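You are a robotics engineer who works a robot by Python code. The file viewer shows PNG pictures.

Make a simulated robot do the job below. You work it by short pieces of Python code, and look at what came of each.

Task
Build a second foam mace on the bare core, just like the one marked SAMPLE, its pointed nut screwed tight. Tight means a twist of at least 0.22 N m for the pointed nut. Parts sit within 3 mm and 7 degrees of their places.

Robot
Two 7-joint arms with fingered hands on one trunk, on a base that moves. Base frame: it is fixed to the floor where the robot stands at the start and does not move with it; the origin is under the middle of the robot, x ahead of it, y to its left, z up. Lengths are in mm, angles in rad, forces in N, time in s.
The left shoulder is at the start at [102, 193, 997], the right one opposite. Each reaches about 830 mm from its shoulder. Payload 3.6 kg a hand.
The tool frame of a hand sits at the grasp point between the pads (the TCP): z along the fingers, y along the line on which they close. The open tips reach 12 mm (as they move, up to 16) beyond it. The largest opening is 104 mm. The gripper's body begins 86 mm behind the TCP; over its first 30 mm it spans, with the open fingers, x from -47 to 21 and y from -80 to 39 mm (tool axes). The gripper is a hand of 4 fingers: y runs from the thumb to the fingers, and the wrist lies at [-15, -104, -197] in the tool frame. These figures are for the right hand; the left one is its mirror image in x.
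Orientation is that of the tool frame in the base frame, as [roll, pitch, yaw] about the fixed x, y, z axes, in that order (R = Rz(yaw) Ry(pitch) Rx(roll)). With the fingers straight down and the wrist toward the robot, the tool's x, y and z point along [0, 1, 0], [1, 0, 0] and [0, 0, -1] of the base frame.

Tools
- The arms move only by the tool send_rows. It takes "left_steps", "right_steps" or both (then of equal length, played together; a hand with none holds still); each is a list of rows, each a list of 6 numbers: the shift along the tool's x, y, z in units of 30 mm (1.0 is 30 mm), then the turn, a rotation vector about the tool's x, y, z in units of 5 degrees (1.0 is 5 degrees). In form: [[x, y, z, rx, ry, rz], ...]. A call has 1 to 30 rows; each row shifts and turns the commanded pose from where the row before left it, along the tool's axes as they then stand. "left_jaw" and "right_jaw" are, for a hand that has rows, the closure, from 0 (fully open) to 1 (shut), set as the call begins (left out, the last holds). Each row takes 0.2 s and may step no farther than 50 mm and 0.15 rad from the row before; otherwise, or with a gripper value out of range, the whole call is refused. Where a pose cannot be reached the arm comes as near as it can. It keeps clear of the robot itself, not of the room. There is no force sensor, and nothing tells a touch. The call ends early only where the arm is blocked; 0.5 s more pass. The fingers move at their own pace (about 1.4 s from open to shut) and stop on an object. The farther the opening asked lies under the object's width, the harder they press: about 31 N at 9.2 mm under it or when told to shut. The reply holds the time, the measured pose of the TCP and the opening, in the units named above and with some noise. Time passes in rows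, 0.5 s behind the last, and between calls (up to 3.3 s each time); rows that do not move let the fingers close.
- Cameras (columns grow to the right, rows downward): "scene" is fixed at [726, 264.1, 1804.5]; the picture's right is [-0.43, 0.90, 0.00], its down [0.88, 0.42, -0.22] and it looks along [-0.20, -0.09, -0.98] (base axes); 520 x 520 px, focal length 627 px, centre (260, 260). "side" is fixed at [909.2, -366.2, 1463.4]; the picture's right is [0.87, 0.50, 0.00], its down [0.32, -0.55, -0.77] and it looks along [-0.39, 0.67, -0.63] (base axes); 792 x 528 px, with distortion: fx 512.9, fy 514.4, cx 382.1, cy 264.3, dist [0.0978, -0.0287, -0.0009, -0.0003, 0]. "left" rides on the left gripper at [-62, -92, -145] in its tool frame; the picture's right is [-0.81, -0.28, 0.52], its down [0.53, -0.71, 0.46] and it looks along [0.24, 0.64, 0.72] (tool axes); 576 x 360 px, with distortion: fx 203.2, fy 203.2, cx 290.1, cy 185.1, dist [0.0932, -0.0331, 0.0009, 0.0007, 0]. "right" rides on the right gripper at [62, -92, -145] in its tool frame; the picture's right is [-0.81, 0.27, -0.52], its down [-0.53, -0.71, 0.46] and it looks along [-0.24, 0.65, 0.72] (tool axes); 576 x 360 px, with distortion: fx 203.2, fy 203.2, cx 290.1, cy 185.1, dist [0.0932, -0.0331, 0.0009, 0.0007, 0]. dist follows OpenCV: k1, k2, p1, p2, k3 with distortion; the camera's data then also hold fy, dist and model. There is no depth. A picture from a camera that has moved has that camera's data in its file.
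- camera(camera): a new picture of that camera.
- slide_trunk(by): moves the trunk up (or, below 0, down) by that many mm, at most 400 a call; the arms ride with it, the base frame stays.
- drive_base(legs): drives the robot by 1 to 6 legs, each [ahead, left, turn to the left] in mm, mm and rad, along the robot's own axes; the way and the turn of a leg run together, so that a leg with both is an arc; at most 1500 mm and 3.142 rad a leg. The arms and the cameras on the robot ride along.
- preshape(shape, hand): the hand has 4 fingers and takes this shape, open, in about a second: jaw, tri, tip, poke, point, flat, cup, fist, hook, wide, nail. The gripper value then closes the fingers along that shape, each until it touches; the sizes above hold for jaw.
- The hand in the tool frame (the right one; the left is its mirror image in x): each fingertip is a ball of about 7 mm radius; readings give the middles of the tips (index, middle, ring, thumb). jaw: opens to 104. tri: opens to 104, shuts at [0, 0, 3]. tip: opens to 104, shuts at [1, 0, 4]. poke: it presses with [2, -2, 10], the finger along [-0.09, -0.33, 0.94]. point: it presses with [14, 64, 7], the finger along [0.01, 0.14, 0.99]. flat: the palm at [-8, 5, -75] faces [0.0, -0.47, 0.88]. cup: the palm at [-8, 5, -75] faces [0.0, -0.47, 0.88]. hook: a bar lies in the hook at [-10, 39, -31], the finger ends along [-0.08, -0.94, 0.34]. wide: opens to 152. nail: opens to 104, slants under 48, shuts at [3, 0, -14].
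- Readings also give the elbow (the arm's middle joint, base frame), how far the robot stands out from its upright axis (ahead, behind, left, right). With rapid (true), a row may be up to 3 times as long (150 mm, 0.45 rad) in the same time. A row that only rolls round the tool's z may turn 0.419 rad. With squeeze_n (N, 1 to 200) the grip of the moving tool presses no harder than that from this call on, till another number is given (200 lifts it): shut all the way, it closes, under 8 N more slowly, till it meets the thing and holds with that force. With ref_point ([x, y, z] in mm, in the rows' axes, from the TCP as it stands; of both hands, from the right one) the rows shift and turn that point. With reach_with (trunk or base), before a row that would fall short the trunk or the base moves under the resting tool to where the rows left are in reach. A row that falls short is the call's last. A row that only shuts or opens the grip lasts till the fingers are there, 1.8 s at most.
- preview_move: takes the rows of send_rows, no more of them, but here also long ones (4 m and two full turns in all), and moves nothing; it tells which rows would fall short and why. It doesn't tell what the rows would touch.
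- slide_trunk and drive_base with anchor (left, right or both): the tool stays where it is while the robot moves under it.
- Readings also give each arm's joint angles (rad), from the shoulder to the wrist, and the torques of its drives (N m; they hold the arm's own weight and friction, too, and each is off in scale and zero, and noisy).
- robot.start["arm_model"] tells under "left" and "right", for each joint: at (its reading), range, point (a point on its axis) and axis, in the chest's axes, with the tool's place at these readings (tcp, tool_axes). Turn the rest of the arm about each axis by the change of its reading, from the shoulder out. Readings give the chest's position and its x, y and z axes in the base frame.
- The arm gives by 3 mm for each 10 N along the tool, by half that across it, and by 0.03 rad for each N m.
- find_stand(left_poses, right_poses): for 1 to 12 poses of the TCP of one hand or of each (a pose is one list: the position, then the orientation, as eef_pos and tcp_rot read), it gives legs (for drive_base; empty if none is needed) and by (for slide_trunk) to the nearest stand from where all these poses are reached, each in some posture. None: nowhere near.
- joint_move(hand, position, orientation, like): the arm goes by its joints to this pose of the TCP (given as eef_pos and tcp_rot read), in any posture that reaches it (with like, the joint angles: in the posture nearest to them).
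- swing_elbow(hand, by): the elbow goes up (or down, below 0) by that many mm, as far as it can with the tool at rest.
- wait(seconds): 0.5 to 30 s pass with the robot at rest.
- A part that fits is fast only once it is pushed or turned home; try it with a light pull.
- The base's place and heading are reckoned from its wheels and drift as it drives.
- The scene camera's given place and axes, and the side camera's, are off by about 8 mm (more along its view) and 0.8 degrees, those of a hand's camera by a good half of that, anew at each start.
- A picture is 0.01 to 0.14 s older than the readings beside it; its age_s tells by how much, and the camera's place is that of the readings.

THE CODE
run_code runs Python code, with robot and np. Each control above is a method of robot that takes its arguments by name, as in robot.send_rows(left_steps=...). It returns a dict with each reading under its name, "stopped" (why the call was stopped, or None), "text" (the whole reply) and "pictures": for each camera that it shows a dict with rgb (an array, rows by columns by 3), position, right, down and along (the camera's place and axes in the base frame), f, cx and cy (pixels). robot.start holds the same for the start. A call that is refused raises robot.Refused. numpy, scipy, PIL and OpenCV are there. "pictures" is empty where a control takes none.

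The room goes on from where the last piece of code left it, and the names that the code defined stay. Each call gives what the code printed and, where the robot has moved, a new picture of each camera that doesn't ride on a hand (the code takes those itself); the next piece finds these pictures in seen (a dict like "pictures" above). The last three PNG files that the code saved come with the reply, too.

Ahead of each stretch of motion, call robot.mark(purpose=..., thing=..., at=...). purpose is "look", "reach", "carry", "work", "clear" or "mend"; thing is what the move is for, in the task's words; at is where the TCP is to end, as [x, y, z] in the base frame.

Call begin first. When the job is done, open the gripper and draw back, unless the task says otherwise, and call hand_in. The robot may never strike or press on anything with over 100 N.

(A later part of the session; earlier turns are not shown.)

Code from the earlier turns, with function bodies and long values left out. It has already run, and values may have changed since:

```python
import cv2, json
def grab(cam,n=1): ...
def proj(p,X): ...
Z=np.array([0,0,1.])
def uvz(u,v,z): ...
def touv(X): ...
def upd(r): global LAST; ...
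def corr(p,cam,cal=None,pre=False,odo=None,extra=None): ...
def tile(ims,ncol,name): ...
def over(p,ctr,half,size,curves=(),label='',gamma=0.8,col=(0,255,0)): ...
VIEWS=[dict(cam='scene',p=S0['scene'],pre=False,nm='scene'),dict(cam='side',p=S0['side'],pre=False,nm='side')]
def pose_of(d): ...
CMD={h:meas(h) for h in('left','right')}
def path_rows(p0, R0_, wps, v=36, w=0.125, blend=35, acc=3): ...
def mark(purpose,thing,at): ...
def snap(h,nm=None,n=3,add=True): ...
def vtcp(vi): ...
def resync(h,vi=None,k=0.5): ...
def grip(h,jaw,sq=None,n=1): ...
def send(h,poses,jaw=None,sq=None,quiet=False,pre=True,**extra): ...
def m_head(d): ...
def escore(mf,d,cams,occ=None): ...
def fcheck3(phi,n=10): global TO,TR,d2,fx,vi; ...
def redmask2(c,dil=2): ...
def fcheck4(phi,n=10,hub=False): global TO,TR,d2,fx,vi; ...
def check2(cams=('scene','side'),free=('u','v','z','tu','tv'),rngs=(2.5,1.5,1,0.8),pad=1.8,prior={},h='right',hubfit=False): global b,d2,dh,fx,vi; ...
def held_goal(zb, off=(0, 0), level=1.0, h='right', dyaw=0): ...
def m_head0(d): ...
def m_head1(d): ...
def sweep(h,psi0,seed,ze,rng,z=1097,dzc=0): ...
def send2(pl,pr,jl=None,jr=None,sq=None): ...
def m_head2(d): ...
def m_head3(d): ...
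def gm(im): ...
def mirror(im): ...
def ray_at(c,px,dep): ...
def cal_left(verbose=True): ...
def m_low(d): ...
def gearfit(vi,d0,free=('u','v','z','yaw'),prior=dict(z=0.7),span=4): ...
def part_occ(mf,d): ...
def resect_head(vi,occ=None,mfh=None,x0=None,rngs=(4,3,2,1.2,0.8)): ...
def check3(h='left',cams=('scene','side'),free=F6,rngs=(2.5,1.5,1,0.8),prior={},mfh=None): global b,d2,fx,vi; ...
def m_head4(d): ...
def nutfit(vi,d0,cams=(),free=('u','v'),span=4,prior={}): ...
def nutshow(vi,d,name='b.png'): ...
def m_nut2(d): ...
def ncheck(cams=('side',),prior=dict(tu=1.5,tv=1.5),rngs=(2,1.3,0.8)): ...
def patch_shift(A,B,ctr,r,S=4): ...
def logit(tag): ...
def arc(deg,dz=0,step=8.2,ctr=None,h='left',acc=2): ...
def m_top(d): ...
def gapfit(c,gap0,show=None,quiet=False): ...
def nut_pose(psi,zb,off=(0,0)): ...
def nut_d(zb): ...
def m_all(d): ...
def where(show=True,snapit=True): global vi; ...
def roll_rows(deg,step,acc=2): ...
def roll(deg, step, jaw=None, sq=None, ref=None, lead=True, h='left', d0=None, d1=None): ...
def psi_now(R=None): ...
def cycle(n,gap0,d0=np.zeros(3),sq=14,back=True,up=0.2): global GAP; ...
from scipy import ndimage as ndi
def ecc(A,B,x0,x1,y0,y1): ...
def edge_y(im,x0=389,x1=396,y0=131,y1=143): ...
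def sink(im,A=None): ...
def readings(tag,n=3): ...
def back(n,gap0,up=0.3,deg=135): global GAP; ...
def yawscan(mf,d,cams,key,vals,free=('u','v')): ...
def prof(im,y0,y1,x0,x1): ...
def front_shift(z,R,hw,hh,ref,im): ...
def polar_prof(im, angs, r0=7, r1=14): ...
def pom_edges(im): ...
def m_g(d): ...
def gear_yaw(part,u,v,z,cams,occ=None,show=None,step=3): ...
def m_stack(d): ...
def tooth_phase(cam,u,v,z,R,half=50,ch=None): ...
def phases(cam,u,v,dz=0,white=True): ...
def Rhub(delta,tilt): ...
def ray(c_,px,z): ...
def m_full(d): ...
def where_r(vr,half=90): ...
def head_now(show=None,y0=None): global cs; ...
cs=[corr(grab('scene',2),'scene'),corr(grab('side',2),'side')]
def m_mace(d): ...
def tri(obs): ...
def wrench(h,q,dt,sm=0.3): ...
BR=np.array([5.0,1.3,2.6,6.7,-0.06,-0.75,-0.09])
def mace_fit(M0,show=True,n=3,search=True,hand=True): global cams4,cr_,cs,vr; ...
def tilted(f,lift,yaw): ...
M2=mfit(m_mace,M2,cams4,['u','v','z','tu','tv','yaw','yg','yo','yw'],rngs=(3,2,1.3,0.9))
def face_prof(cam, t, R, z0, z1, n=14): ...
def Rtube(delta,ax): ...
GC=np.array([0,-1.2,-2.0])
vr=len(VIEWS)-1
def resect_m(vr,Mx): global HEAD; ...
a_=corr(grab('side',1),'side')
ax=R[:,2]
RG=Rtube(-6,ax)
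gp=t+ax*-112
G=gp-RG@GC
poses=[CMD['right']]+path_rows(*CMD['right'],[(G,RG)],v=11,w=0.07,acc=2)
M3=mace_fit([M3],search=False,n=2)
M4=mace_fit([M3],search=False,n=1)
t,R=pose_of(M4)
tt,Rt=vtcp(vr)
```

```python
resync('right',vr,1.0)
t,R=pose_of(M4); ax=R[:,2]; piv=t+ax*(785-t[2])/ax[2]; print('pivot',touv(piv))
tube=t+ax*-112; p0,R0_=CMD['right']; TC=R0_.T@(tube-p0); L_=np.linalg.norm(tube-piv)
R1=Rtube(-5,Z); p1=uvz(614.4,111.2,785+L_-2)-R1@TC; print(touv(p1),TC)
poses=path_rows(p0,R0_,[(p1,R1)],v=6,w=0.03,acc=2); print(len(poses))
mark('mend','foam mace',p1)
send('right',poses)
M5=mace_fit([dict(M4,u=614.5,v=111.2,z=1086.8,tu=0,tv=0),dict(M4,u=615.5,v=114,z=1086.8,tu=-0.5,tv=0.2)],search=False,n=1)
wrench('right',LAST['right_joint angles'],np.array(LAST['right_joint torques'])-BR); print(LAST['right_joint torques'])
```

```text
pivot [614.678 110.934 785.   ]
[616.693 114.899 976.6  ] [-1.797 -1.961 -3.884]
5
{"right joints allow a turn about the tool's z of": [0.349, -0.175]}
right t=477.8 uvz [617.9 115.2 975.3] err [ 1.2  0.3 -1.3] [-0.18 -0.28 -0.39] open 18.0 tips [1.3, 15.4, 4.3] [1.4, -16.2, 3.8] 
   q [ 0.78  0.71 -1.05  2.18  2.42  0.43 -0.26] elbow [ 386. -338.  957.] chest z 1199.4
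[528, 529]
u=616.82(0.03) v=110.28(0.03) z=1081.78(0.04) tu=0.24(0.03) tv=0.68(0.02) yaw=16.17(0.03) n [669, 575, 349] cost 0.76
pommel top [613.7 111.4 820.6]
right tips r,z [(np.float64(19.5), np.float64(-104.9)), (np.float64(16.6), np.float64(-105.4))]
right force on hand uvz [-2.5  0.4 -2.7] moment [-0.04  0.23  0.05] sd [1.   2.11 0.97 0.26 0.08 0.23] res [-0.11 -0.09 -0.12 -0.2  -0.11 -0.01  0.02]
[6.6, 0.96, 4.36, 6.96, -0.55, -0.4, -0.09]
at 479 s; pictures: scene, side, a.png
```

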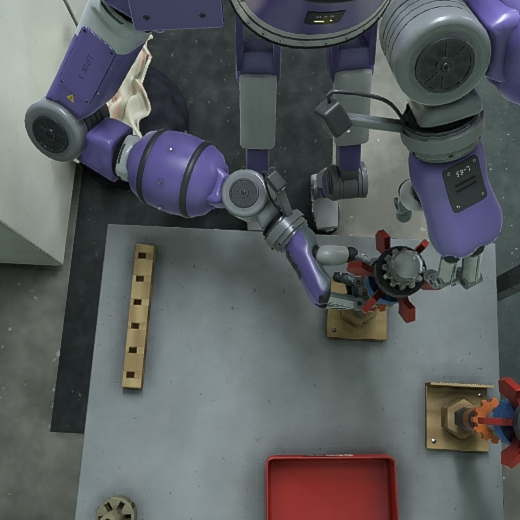

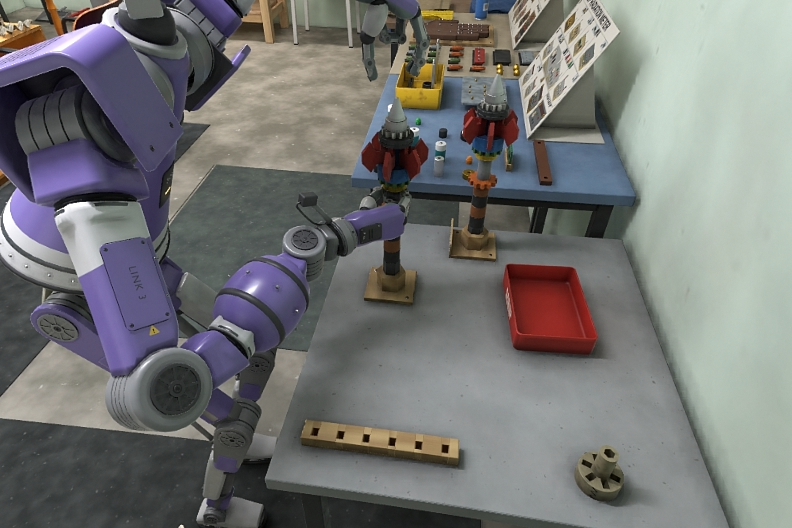

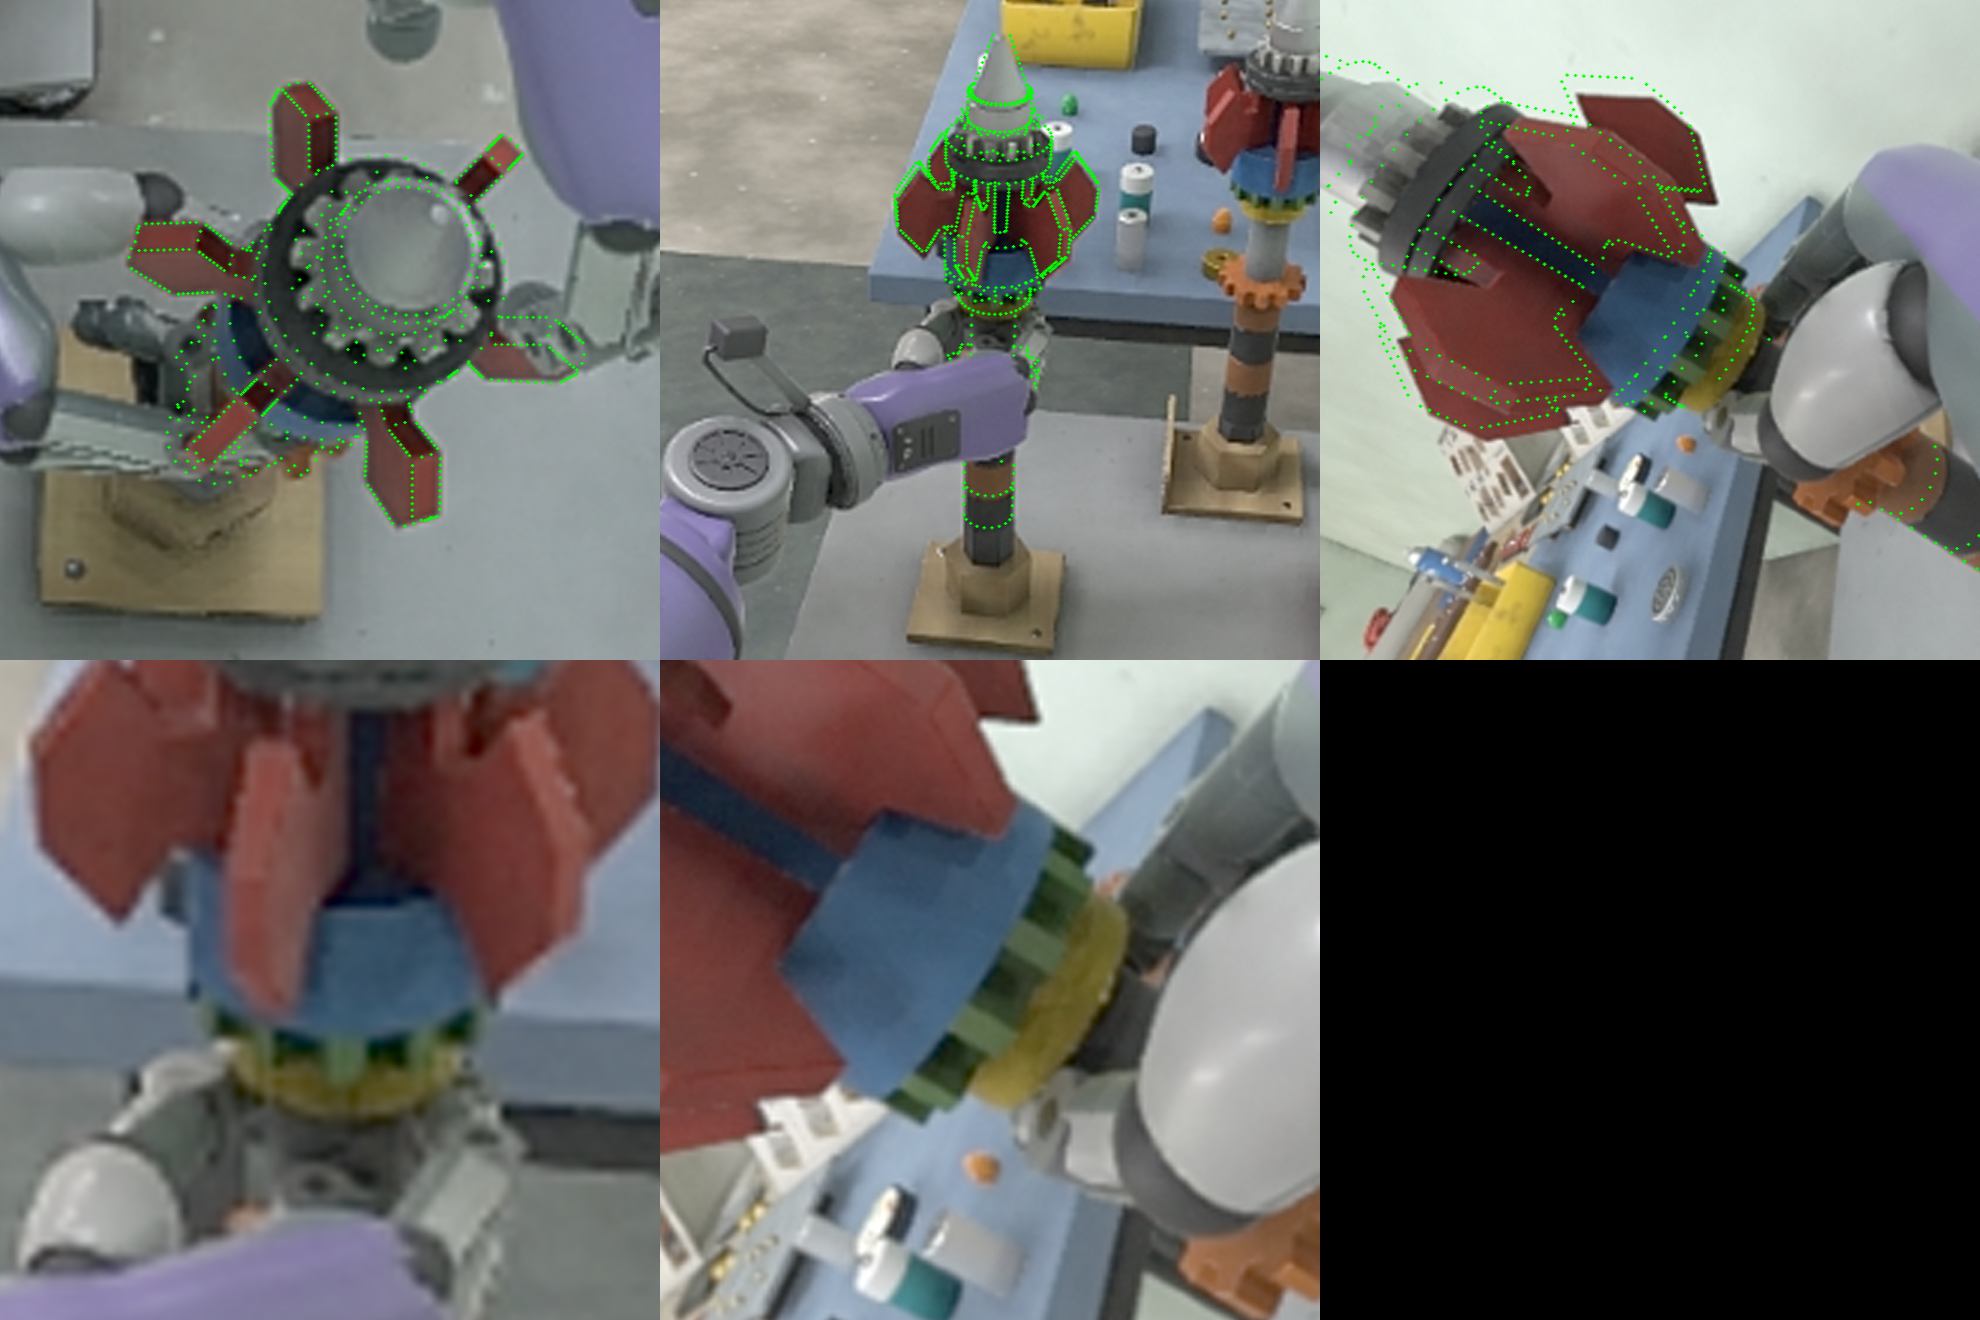

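```python
p0,R0_=CMD['right']; p1=p0+uvz(-1.3,0.6,-25.5)
poses=path_rows(p0,R0_,[(p1,R0_)],v=6,w=0.03,acc=2); print(len(poses))
mark('mend','foam mace',p1)
send('right',poses)
M6=mace_fit([dict(M5,u=614.5,v=111.2,z=1062.3,tu=0,tv=0)],search=False,n=2)
t,R=pose_of(M6); im=resect_m(vr,M6); tt,Rt=vtcp(vr); print('tube in tool',(Rt.T@(t+R[:,2]*-112-tt)).round(1))
print(LAST['right_joint torques'])
```

```text
6
{"right joints allow a turn about the tool's z of": [0.524, -0.175]}
right t=480.9 uvz [614.6 115.1 949.2] err [-0.8 -0.4 -1.9] [-0.34 -0.19 -0.33] open 18.4 tips [1.3, 15.4, 4.3] [0.0, -16.0, 2.8] 
   q [ 0.69  0.67 -1.    2.12  2.31  0.35 -0.21] elbow [ 369. -334.  939.] chest z 1199.4
[713]
u=613.20(0.02) v=111.13(0.03) z=1062.60(0.03) tu=0.26(0.03) tv=-0.08(0.02) yaw=17.84(0.04) n [632, 738, 422] cost 0.84
pommel top [613.6 112.3 801.4]
right tips r,z [(np.float64(18.1), np.float64(-112.1)), (np.float64(16.3), np.float64(-113.5))]
resect [-0.52 -0.58  1.77  0.19 -0.06  0.36] score 235 of 422
true tcp [614.53 115.9  950.33] cmd [615.39 115.5  951.1 ] meas [614.61 115.06 949.2 ] dR true-cmd [-0.33 -0.29 -0.3 ]
tube in tool [ 0.3 -0.8 -4.3]
[5.92, 0.77, 2.86, 7.33, -0.24, -0.56, -0.05]
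at 482 s; pictures: scene, side, a.png
```

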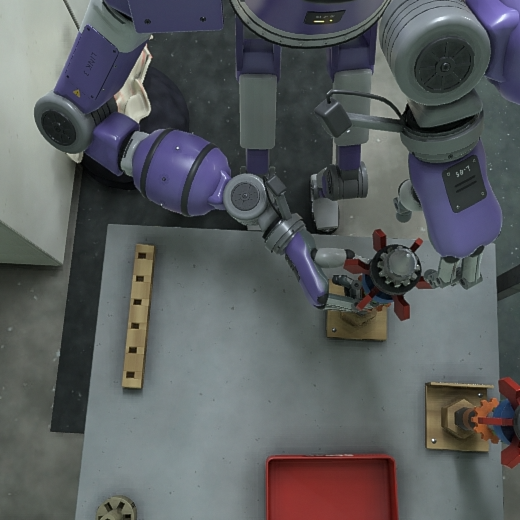

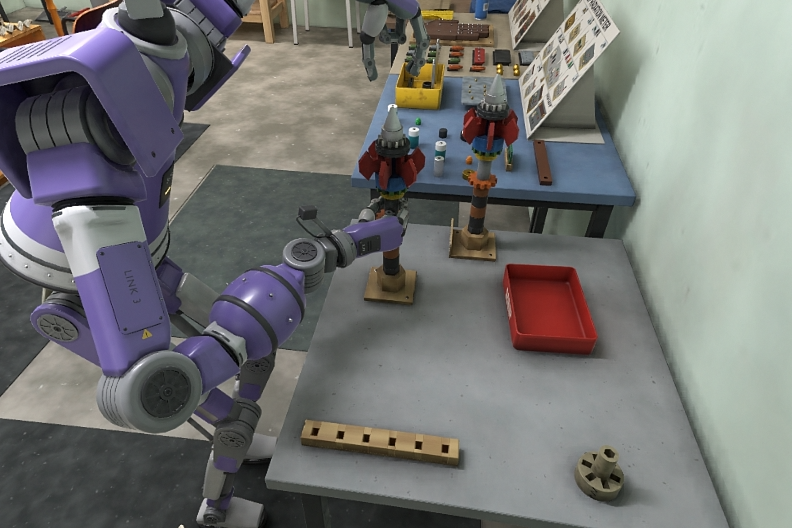

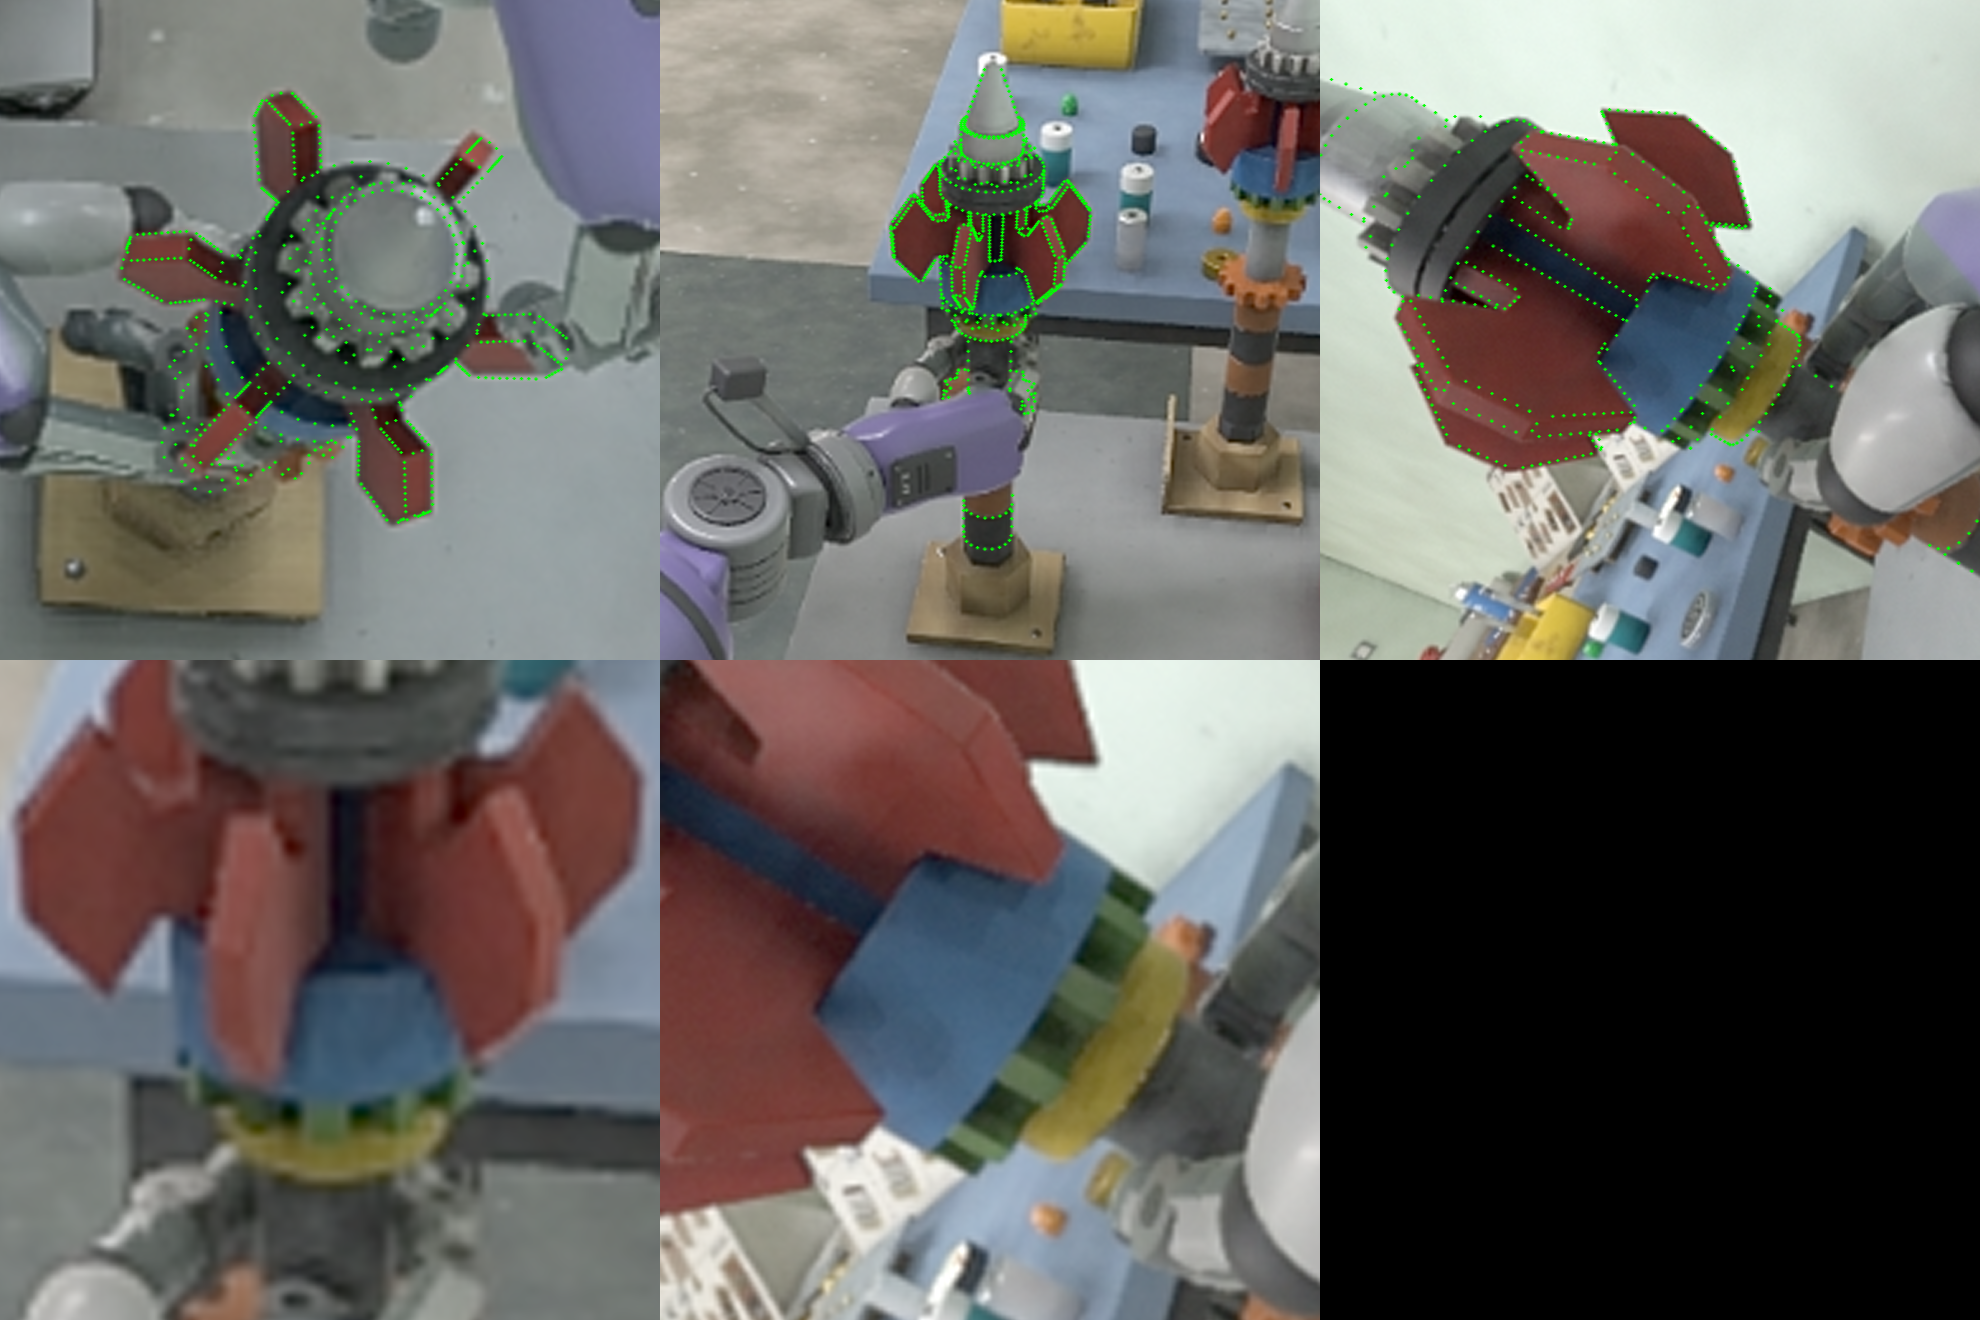

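```python
resync('right',vr,1.0)
SC0=corr(grab('scene',16),'scene'); SD0=corr(grab('side',16),'side')
p0,R0_=CMD['right']; axc=uvz(613.5,111.6,950)
poses=[(p+uvz(0.8,0.8,0)*(i+1)/5,R_) for i,(p,R_) in enumerate(arc(11.5,0,step=2.9,ctr=axc,h='right',acc=2))]; print(len(poses))
mark('mend','blue hub',poses[-1][0])
grip('right',0.875,12)
send('right',poses)
M7=mace_fit([dict(M6,yaw=25)],search=True,n=3,show=False)
t,R=pose_of(M7); im=resect_m(vr,M7); tt,Rt=vtcp(vr); print('tube in tool',(Rt.T@(t+R[:,2]*-112-tt)).round(1))
SC1=corr(grab('scene',16),'scene'); SD1=corr(grab('side',16),'side')
print(phases(SD0,M6['u']-0.3,M6['v']+0.4),'|',phases(SD1,M7['u']-0.3,M7['v']+0.4))
ims=[]
for S,M_ in((SC0,M6),(SC1,M7)): ims.append(over(S,proj(S,uvz(M_['u'],M_['v'],1092))[0],30,640,[],gamma=0.9))
ims.append(cv2.resize(im,(640,640)))
for S,M_ in((SD0,M6),(SD1,M7)): ims.append(over(S,proj(S,uvz(M_['u'],M_['v'],1090))[0],24,640,[],gamma=0.9))
tile(ims,3,'a.png')
```

```text
5
right t=492.6 uvz [614.7 115.2 949.7] err [ 0.2 -0.7 -0.6] [ 0.03 -0.04  0.03] open 13.9 tips [0.8, 12.6, 4.4] [1.0, -14.3, 3.1] 
   q [ 0.69  0.67 -1.    2.12  2.31  0.35 -0.21] elbow [ 369. -334.  939.] chest z 1199.4
{"right joints allow a turn about the tool's z of": [3.316, -3.142]}
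right t=494.4 uvz [614.9 116.6 950.1] err [ 0.5 -0.3 -0.2] [ 0.02 -0.03  0.1 ] open 12.7 tips [0.8, 12.6, 4.4] [0.0, -16.4, 2.6] 
   q [ 0.78  0.71 -0.99  2.03  2.35  0.07 -0.13] elbow [ 387. -341.  955.] chest z 1199.4
[444, 720, 718, 441, 445]
u=612.12(0.02) v=113.77(0.03) z=1062.82(0.02) tu=-0.40(0.03) tv=-0.33(0.02) yaw=24.38(0.03) n [681, 704, 450] cost 0.87
pommel top [613.7 111.9 801.6]
right tips r,z [(np.float64(17.0), np.float64(-111.9)), (np.float64(15.1), np.float64(-112.7))]
resect [ 0.35  0.07 -0.25  0.58 -0.9   0.76] score 246 of 425
true tcp [614.72 116.35 950.27] cmd [614.46 116.82 950.33] meas [614.91 116.56 950.1 ] dR true-cmd [0.15 0.08 0.12]
tube in tool [ 0.6 -2.3 -3.1]
orange -14.7 (0.00) green 4.5 (0.18) white -7.0 (0.24) | orange 13.5 (0.00) green 12.9 (0.20) white 0.8 (0.29)
at 497 s; pictures: scene, side, a.png
```

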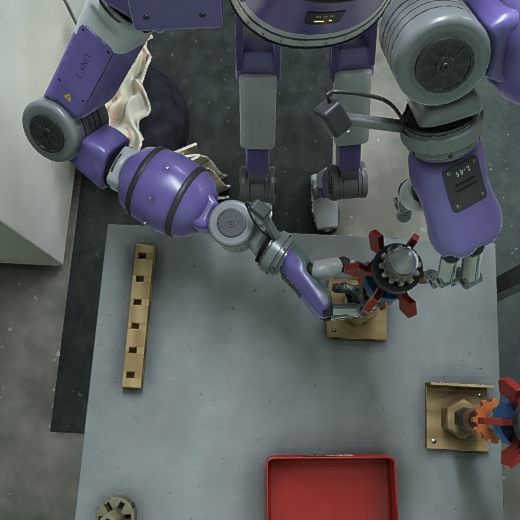

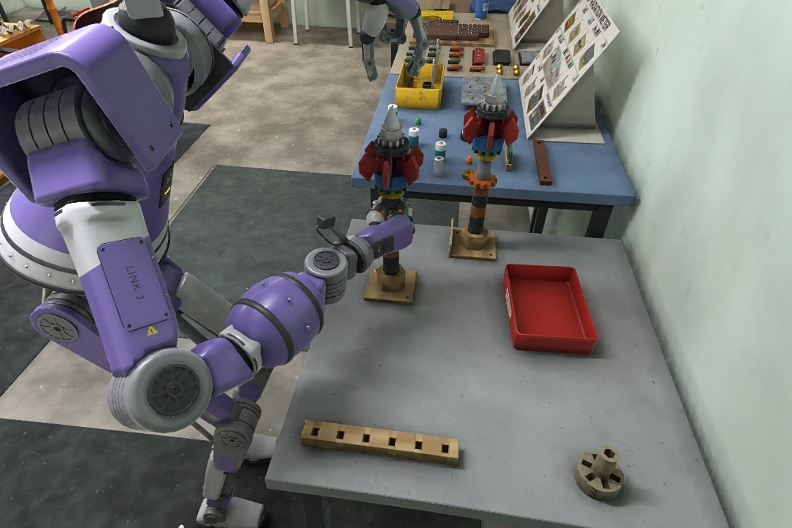

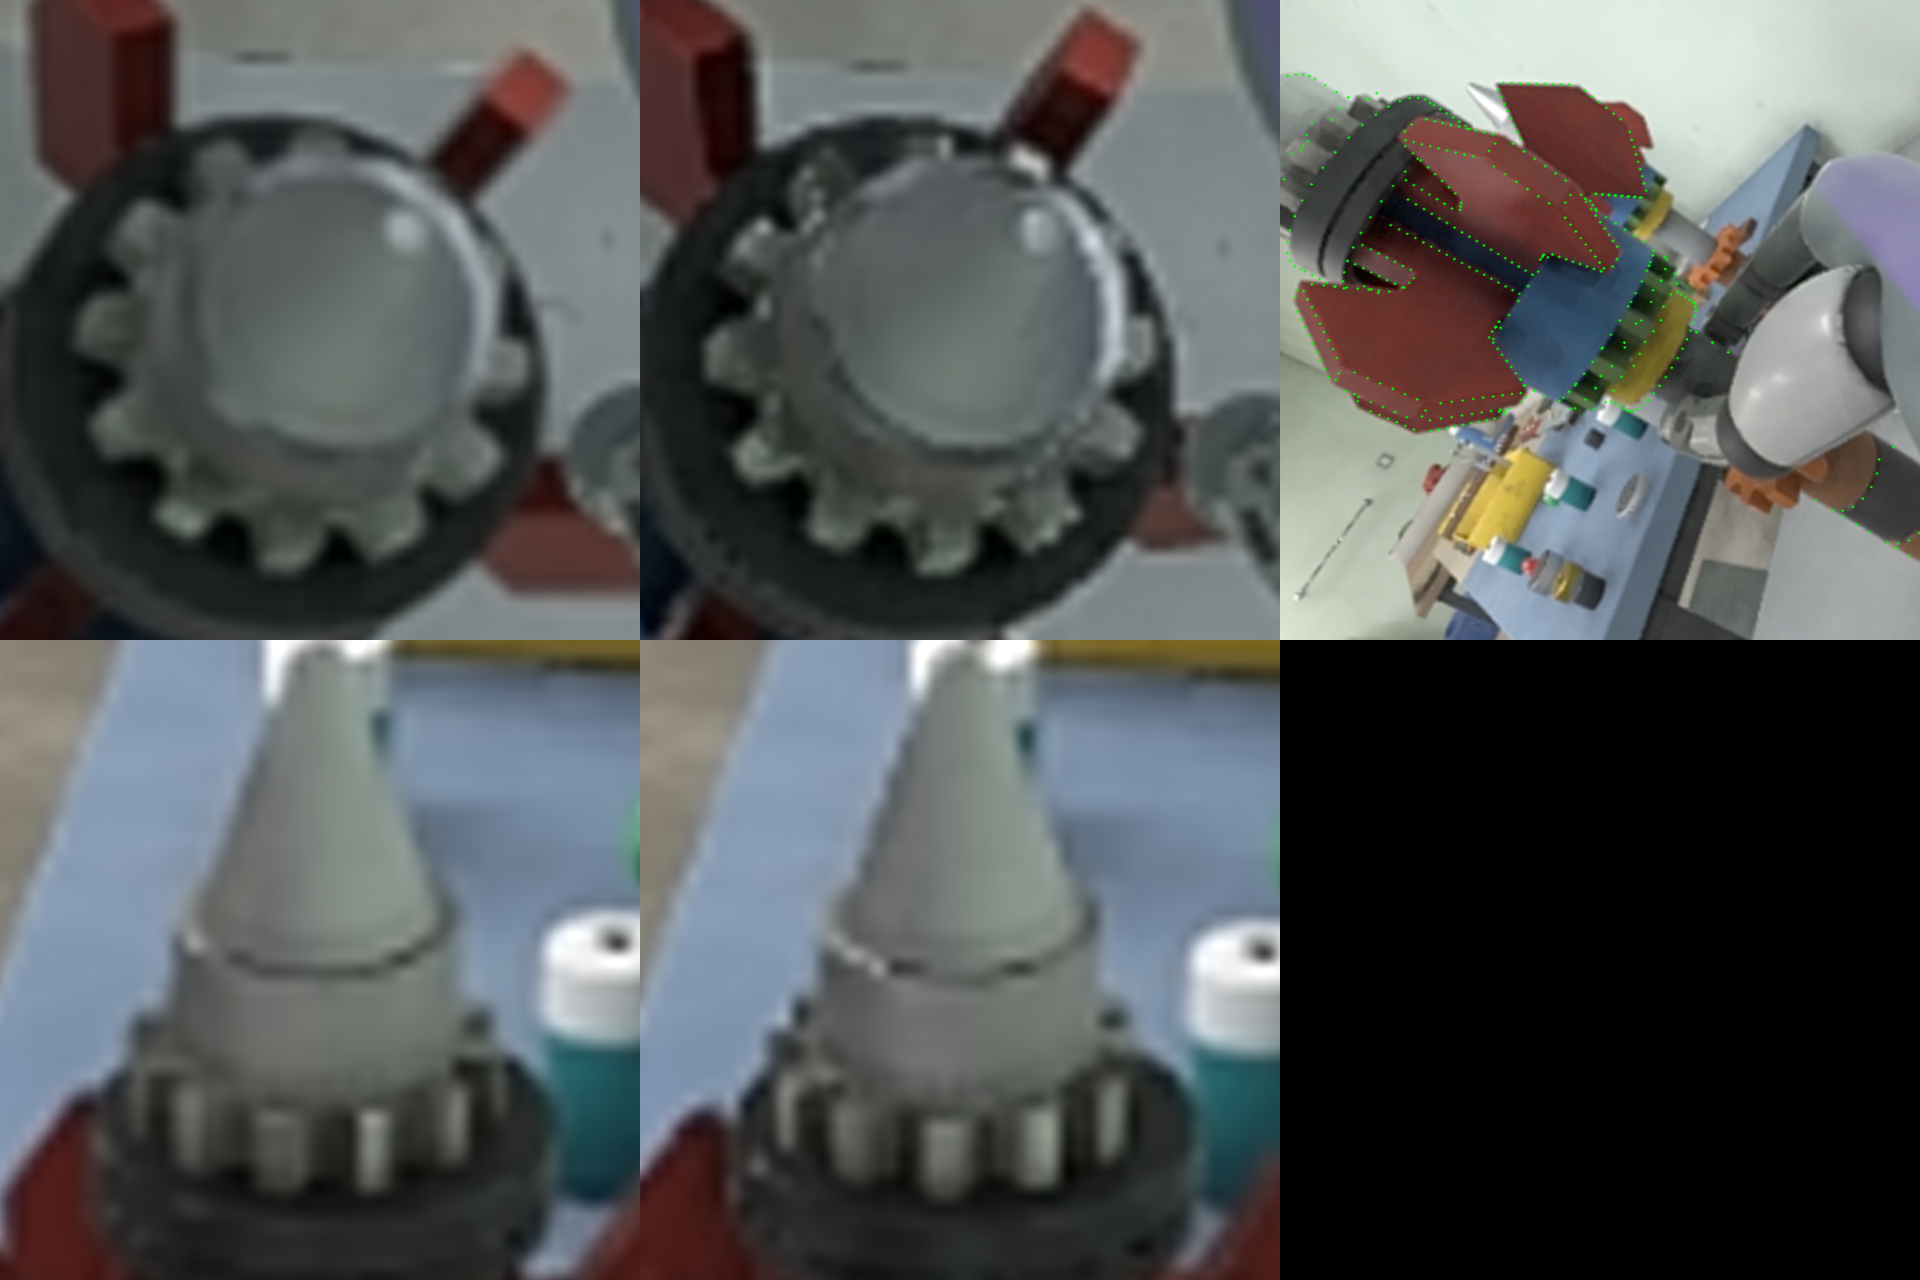

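```python
def pom_yaw(S,M_):
    t,R=pose_of(dict(M_,yaw=0)); xs,pf,az=face_prof(S,t,R,-274,-264,8); dp=np.gradient(ndi.gaussian_filter1d(pf,1),xs)
    def cen(lo,hi,sg):
        k=(xs>=lo)&(xs<=hi); w=np.maximum(sg*dp[k],0)**2; return (xs[k]*w).sum()/w.sum(),np.sqrt(w.max())
    L=cen(-21,-14,-1); Rr=cen(14,21,1); print('az %.1f sil %.2f %.2f'%(az,L[0],Rr[0]),' prof',[round(float(v),1) for v in pf[16:-16:2]])
for nm,S,M_ in(('before',SD0,M6),('after',SD1,M7)): print(nm,end=' '); pom_yaw(S,M_)
print('sample',end=' '); pom_yaw(SD1,dict(M7,u=787.2,v=272.3,z=1064.4,tu=0,tv=0))
def unwrap(S,M_,z,r0,r1,nr=40):
    t,R=pose_of(dict(M_,yaw=0)); a_=np.radians(np.arange(0,360,1.)); r=np.linspace(r0,r1,nr); g=np.asarray(S['rgb'],float).mean(2)
    P=t+np.stack([np.outer(r,np.cos(a_)),np.outer(r,np.sin(a_)),np.full((nr,360),z)],-1).reshape(-1,3)@R.T; uv=proj(S,P)
    return ndi.map_coordinates(g,[uv[:,1],uv[:,0]],order=3).reshape(nr,360)
ims=[]
for S,M_ in((SC0,M6),(SC1,M7)):
    w=unwrap(S,M_,33.2,13,21); ims.append(cv2.resize(np.clip((w-30)*1.8,0,255).astype(np.uint8),(1800,200))[...,None].repeat(3,2))
    h=w-ndi.uniform_filter1d(w,30,axis=1,mode='wrap'); ims.append(cv2.resize(np.clip(128+h*12,0,255).astype(np.uint8),(1800,200))[...,None].repeat(3,2))
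X=uvz(614.3,111.3,795)
tile(ims,1,'a.png'); tile([over(S,proj(S,X)[0],14,600,[],gamma=0.5) for S in(SD0,SD1)]+[over(SD1,proj(SD1,uvz(787,272,797))[0],12.6,600,[],gamma=0.5)],3,'b.png')
```

```text
before az -84.1 sil -16.25 17.85  prof [38.0, 37.1, 34.4, 30.7, 26.5, 22.2, 21.2, 21.3, 21.1, 21.0, 20.6, 20.1, 20.2, 20.5, 20.8, 21.3, 21.6, 21.8, 22.2, 22.6, 22.2, 21.3, 22.0, 24.1, 25.6, 26.4, 26.9, 27.5, 27.8]
after az -83.9 sil -16.28 17.83  prof [37.5, 35.8, 35.6, 34.5, 27.8, 20.7, 20.6, 21.4, 20.9, 20.3, 19.8, 19.3, 19.2, 19.2, 19.6, 20.3, 20.9, 21.5, 21.8, 22.1, 20.8, 18.8, 21.0, 25.4, 27.1, 27.1, 27.2, 27.4, 27.2]
sample az -95.4 sil -16.70 17.04  prof [40.4, 43.7, 44.3, 45.3, 45.9, 44.6, 41.8, 35.2, 28.7, 25.8, 25.3, 25.0, 24.4, 23.9, 23.7, 23.5, 23.4, 23.7, 24.2, 24.9, 25.7, 26.1, 25.6, 23.2, 22.8, 27.1, 30.7, 31.1, 31.1]
at 497 s; pictures: a.png, b.png
```

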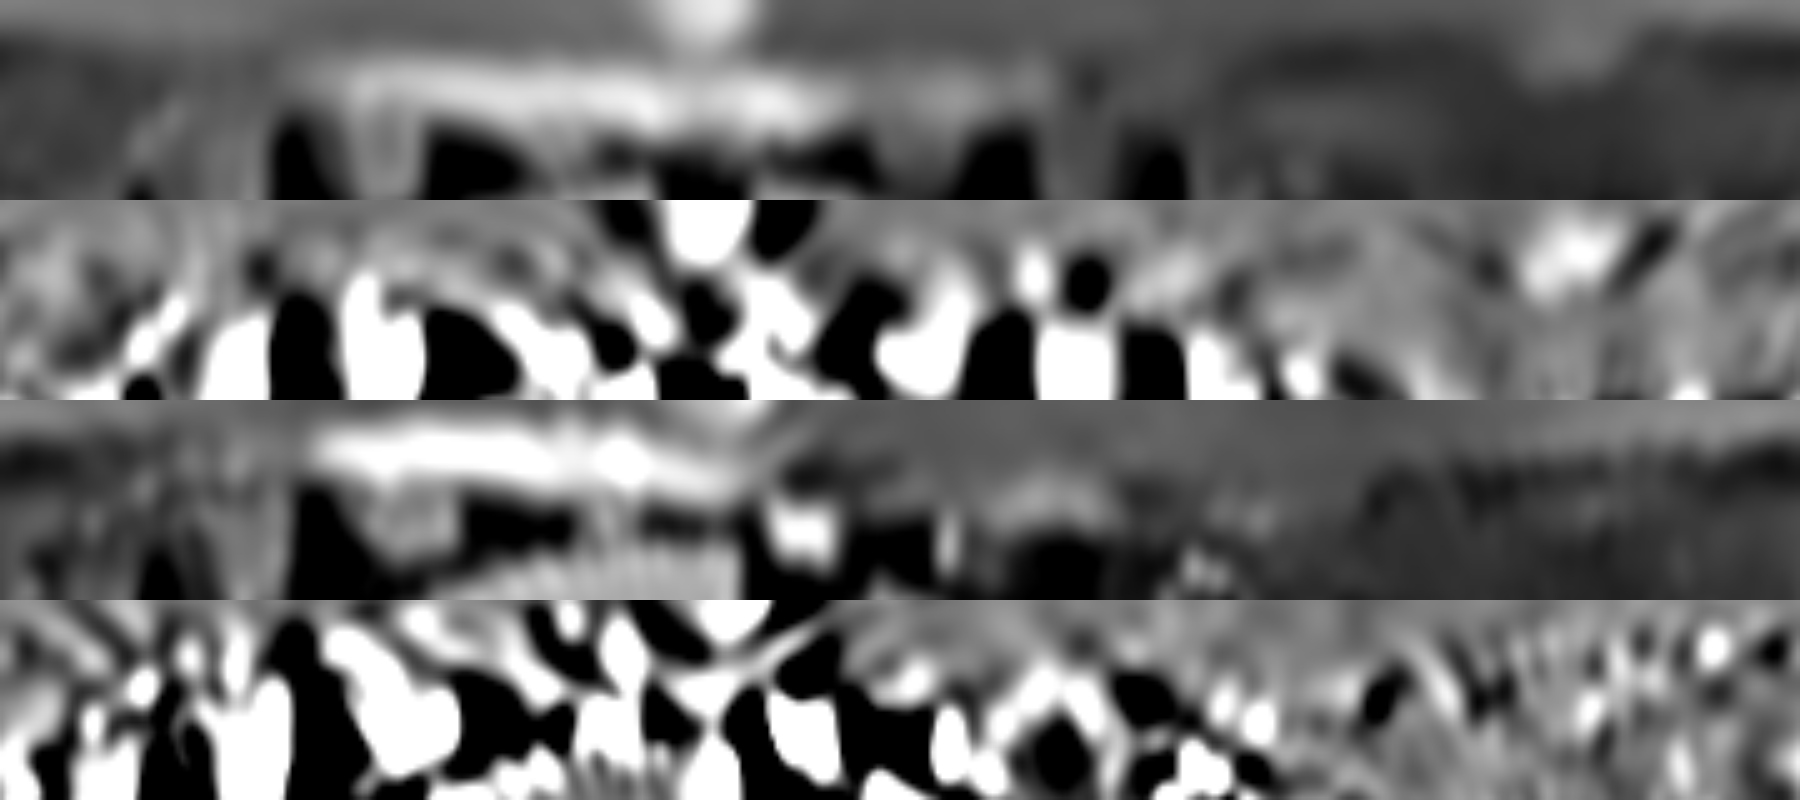

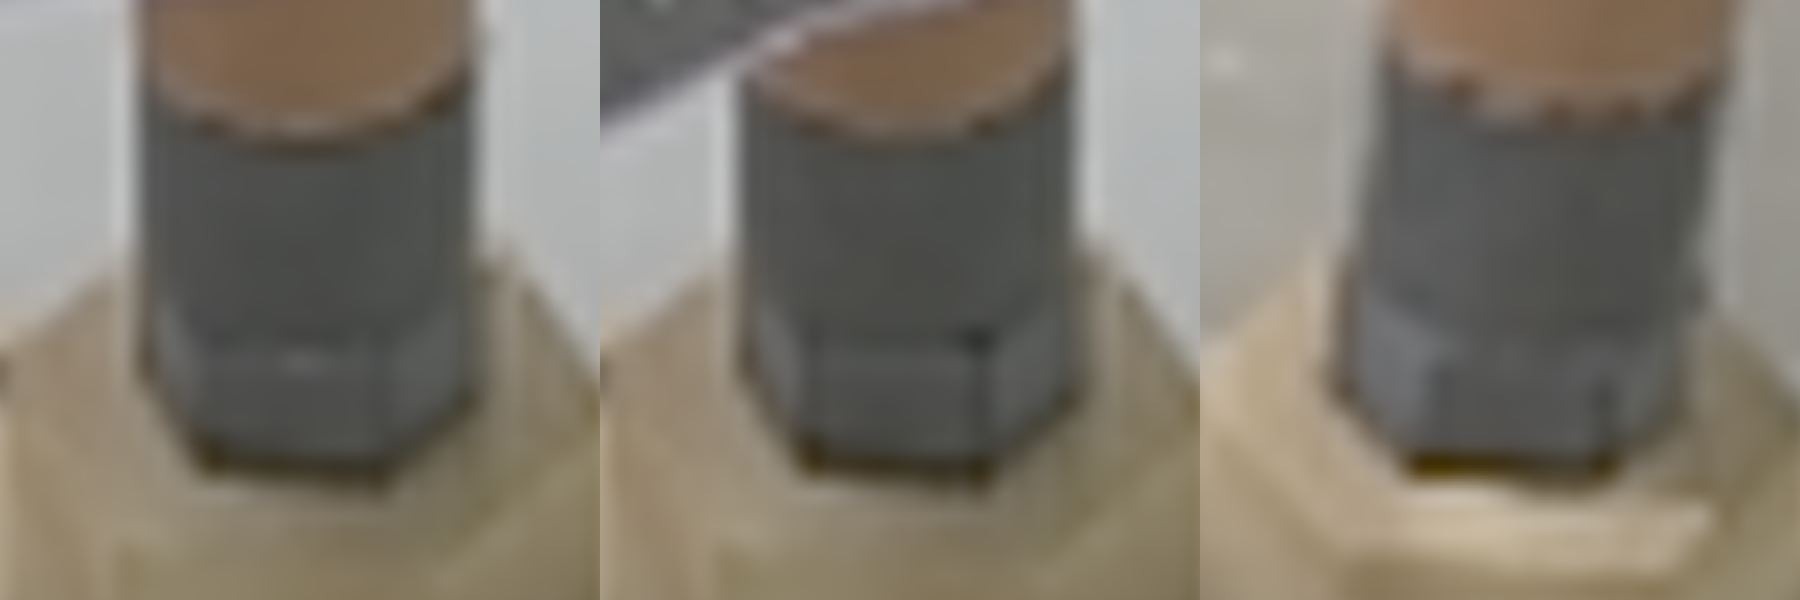

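```python
resync('right',vr,1.0)
p0,R0_=CMD['right']; pr_=path_rows(p0,R0_,[(p0+uvz(1.3,-1.5,0),R0_)],v=1,w=0.05,acc=1)
tg=nut_pose(30,1080.6+3.0); tg=(tg[0]+uvz(1.0,0.5,0),tg[1])
pl_=path_rows(*CMD['left'],[tg],v=20,w=0.1,acc=2); print(len(pl_),len(pr_))
mark('reach','pointed nut',tg[0])
send2(pl_,pr_)
M8=mace_fit([dict(M7,u=614.3,v=111.3,tu=0,tv=0)],search=False,n=2,show=False)
ims=[cv2.resize(resect_m(vr,M8),(640,640))]
pL=snap('left',n=3); vi=len(VIEWS)-1; M8['gap']=0.3; ims.append(cv2.resize(resect_m(vi,M8),(640,640)))
t,R=pose_of(M8); nb=t+R[:,2]*(M8['zw']+0.3); tt,Rt=vtcp(vi); print('nut bottom',touv(nb),'in tool',(Rt.T@(nb-tt)).round(2))
ims.append(over(cs[1],proj(cs[1],nb)[0],30,640,[],gamma=0.8))
tile(ims,3,'a.png')
```

```text
6 2
every row is in reach
left fingertips at the last pose, as now bent (base frame): [[553.0, 360.0, 1095.0], [538.0, 371.0, 1095.0], [502.0, 349.0, 1154.0], [505.0, 312.0, 1097.0]]
right fingertips at the last pose, as now bent (base frame): [[536.0, 353.0, 951.0], [547.0, 296.0, 942.0], [548.0, 287.0
None
left t=498.7 uvz [ 616.6  111.1 1099.1] err [-0.5 -1.8  0.2] [-0.26 -0.11  0.4 ] open 51.3 tips [-8.4, 32.8, 4.8] [0.2, -34.1, 3.0] 
   q [ 2.62  0.47 -1.77  2.2   1.49 -1.67  2.11] elbow [ 483.  355. 1348.] chest z 1199.8
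right t=498.7 uvz [615.3 115.5 950.5] err [-0.7  0.7  0.2] [-0.03 -0.09 -0.07] open 14.6 tips [0.8, 14.8, 3.3] [0.0, -16.4, 2.6] 
   q [ 0.78  0.71 -0.98  2.02  2.34  0.06 -0.13] elbow [ 387. -342.  956.] chest z 1199.8
[556]
u=614.58(0.03) v=111.09(0.03) z=1062.91(0.03) tu=-0.26(0.03) tv=-0.09(0.02) yaw=26.08(0.04) n [558, 695, 400] cost 0.94
pommel top [615.  109.9 801.7]
right tips r,z [(np.float64(17.9), np.float64(-111.5)), (np.float64(17.0), np.float64(-112.5))]
resect [-1.47 -0.41  0.81 -0.53 -0.38 -2.28] score 222 of 428
true tcp [616.37 115.24 950.83] cmd [616.02 114.85 950.27] meas [615.34 115.51 950.5 ] dR true-cmd [-0.14 -0.2  -0.02]
resect [ 0.5   2.08  2.29 -0.57  0.41 -1.27] score 243 of 436
true tcp [ 616.22  111.44 1097.13] cmd [ 617.01  112.94 1098.9 ] meas [ 616.55  111.11 1099.1 ] dR true-cmd [-0.27 -0.07  0.63]
nut bottom [ 614.553  111.172 1081.118] in tool [ 0.69 -1.55 16.01]
at 499 s; pictures: scene, side, a.png
```

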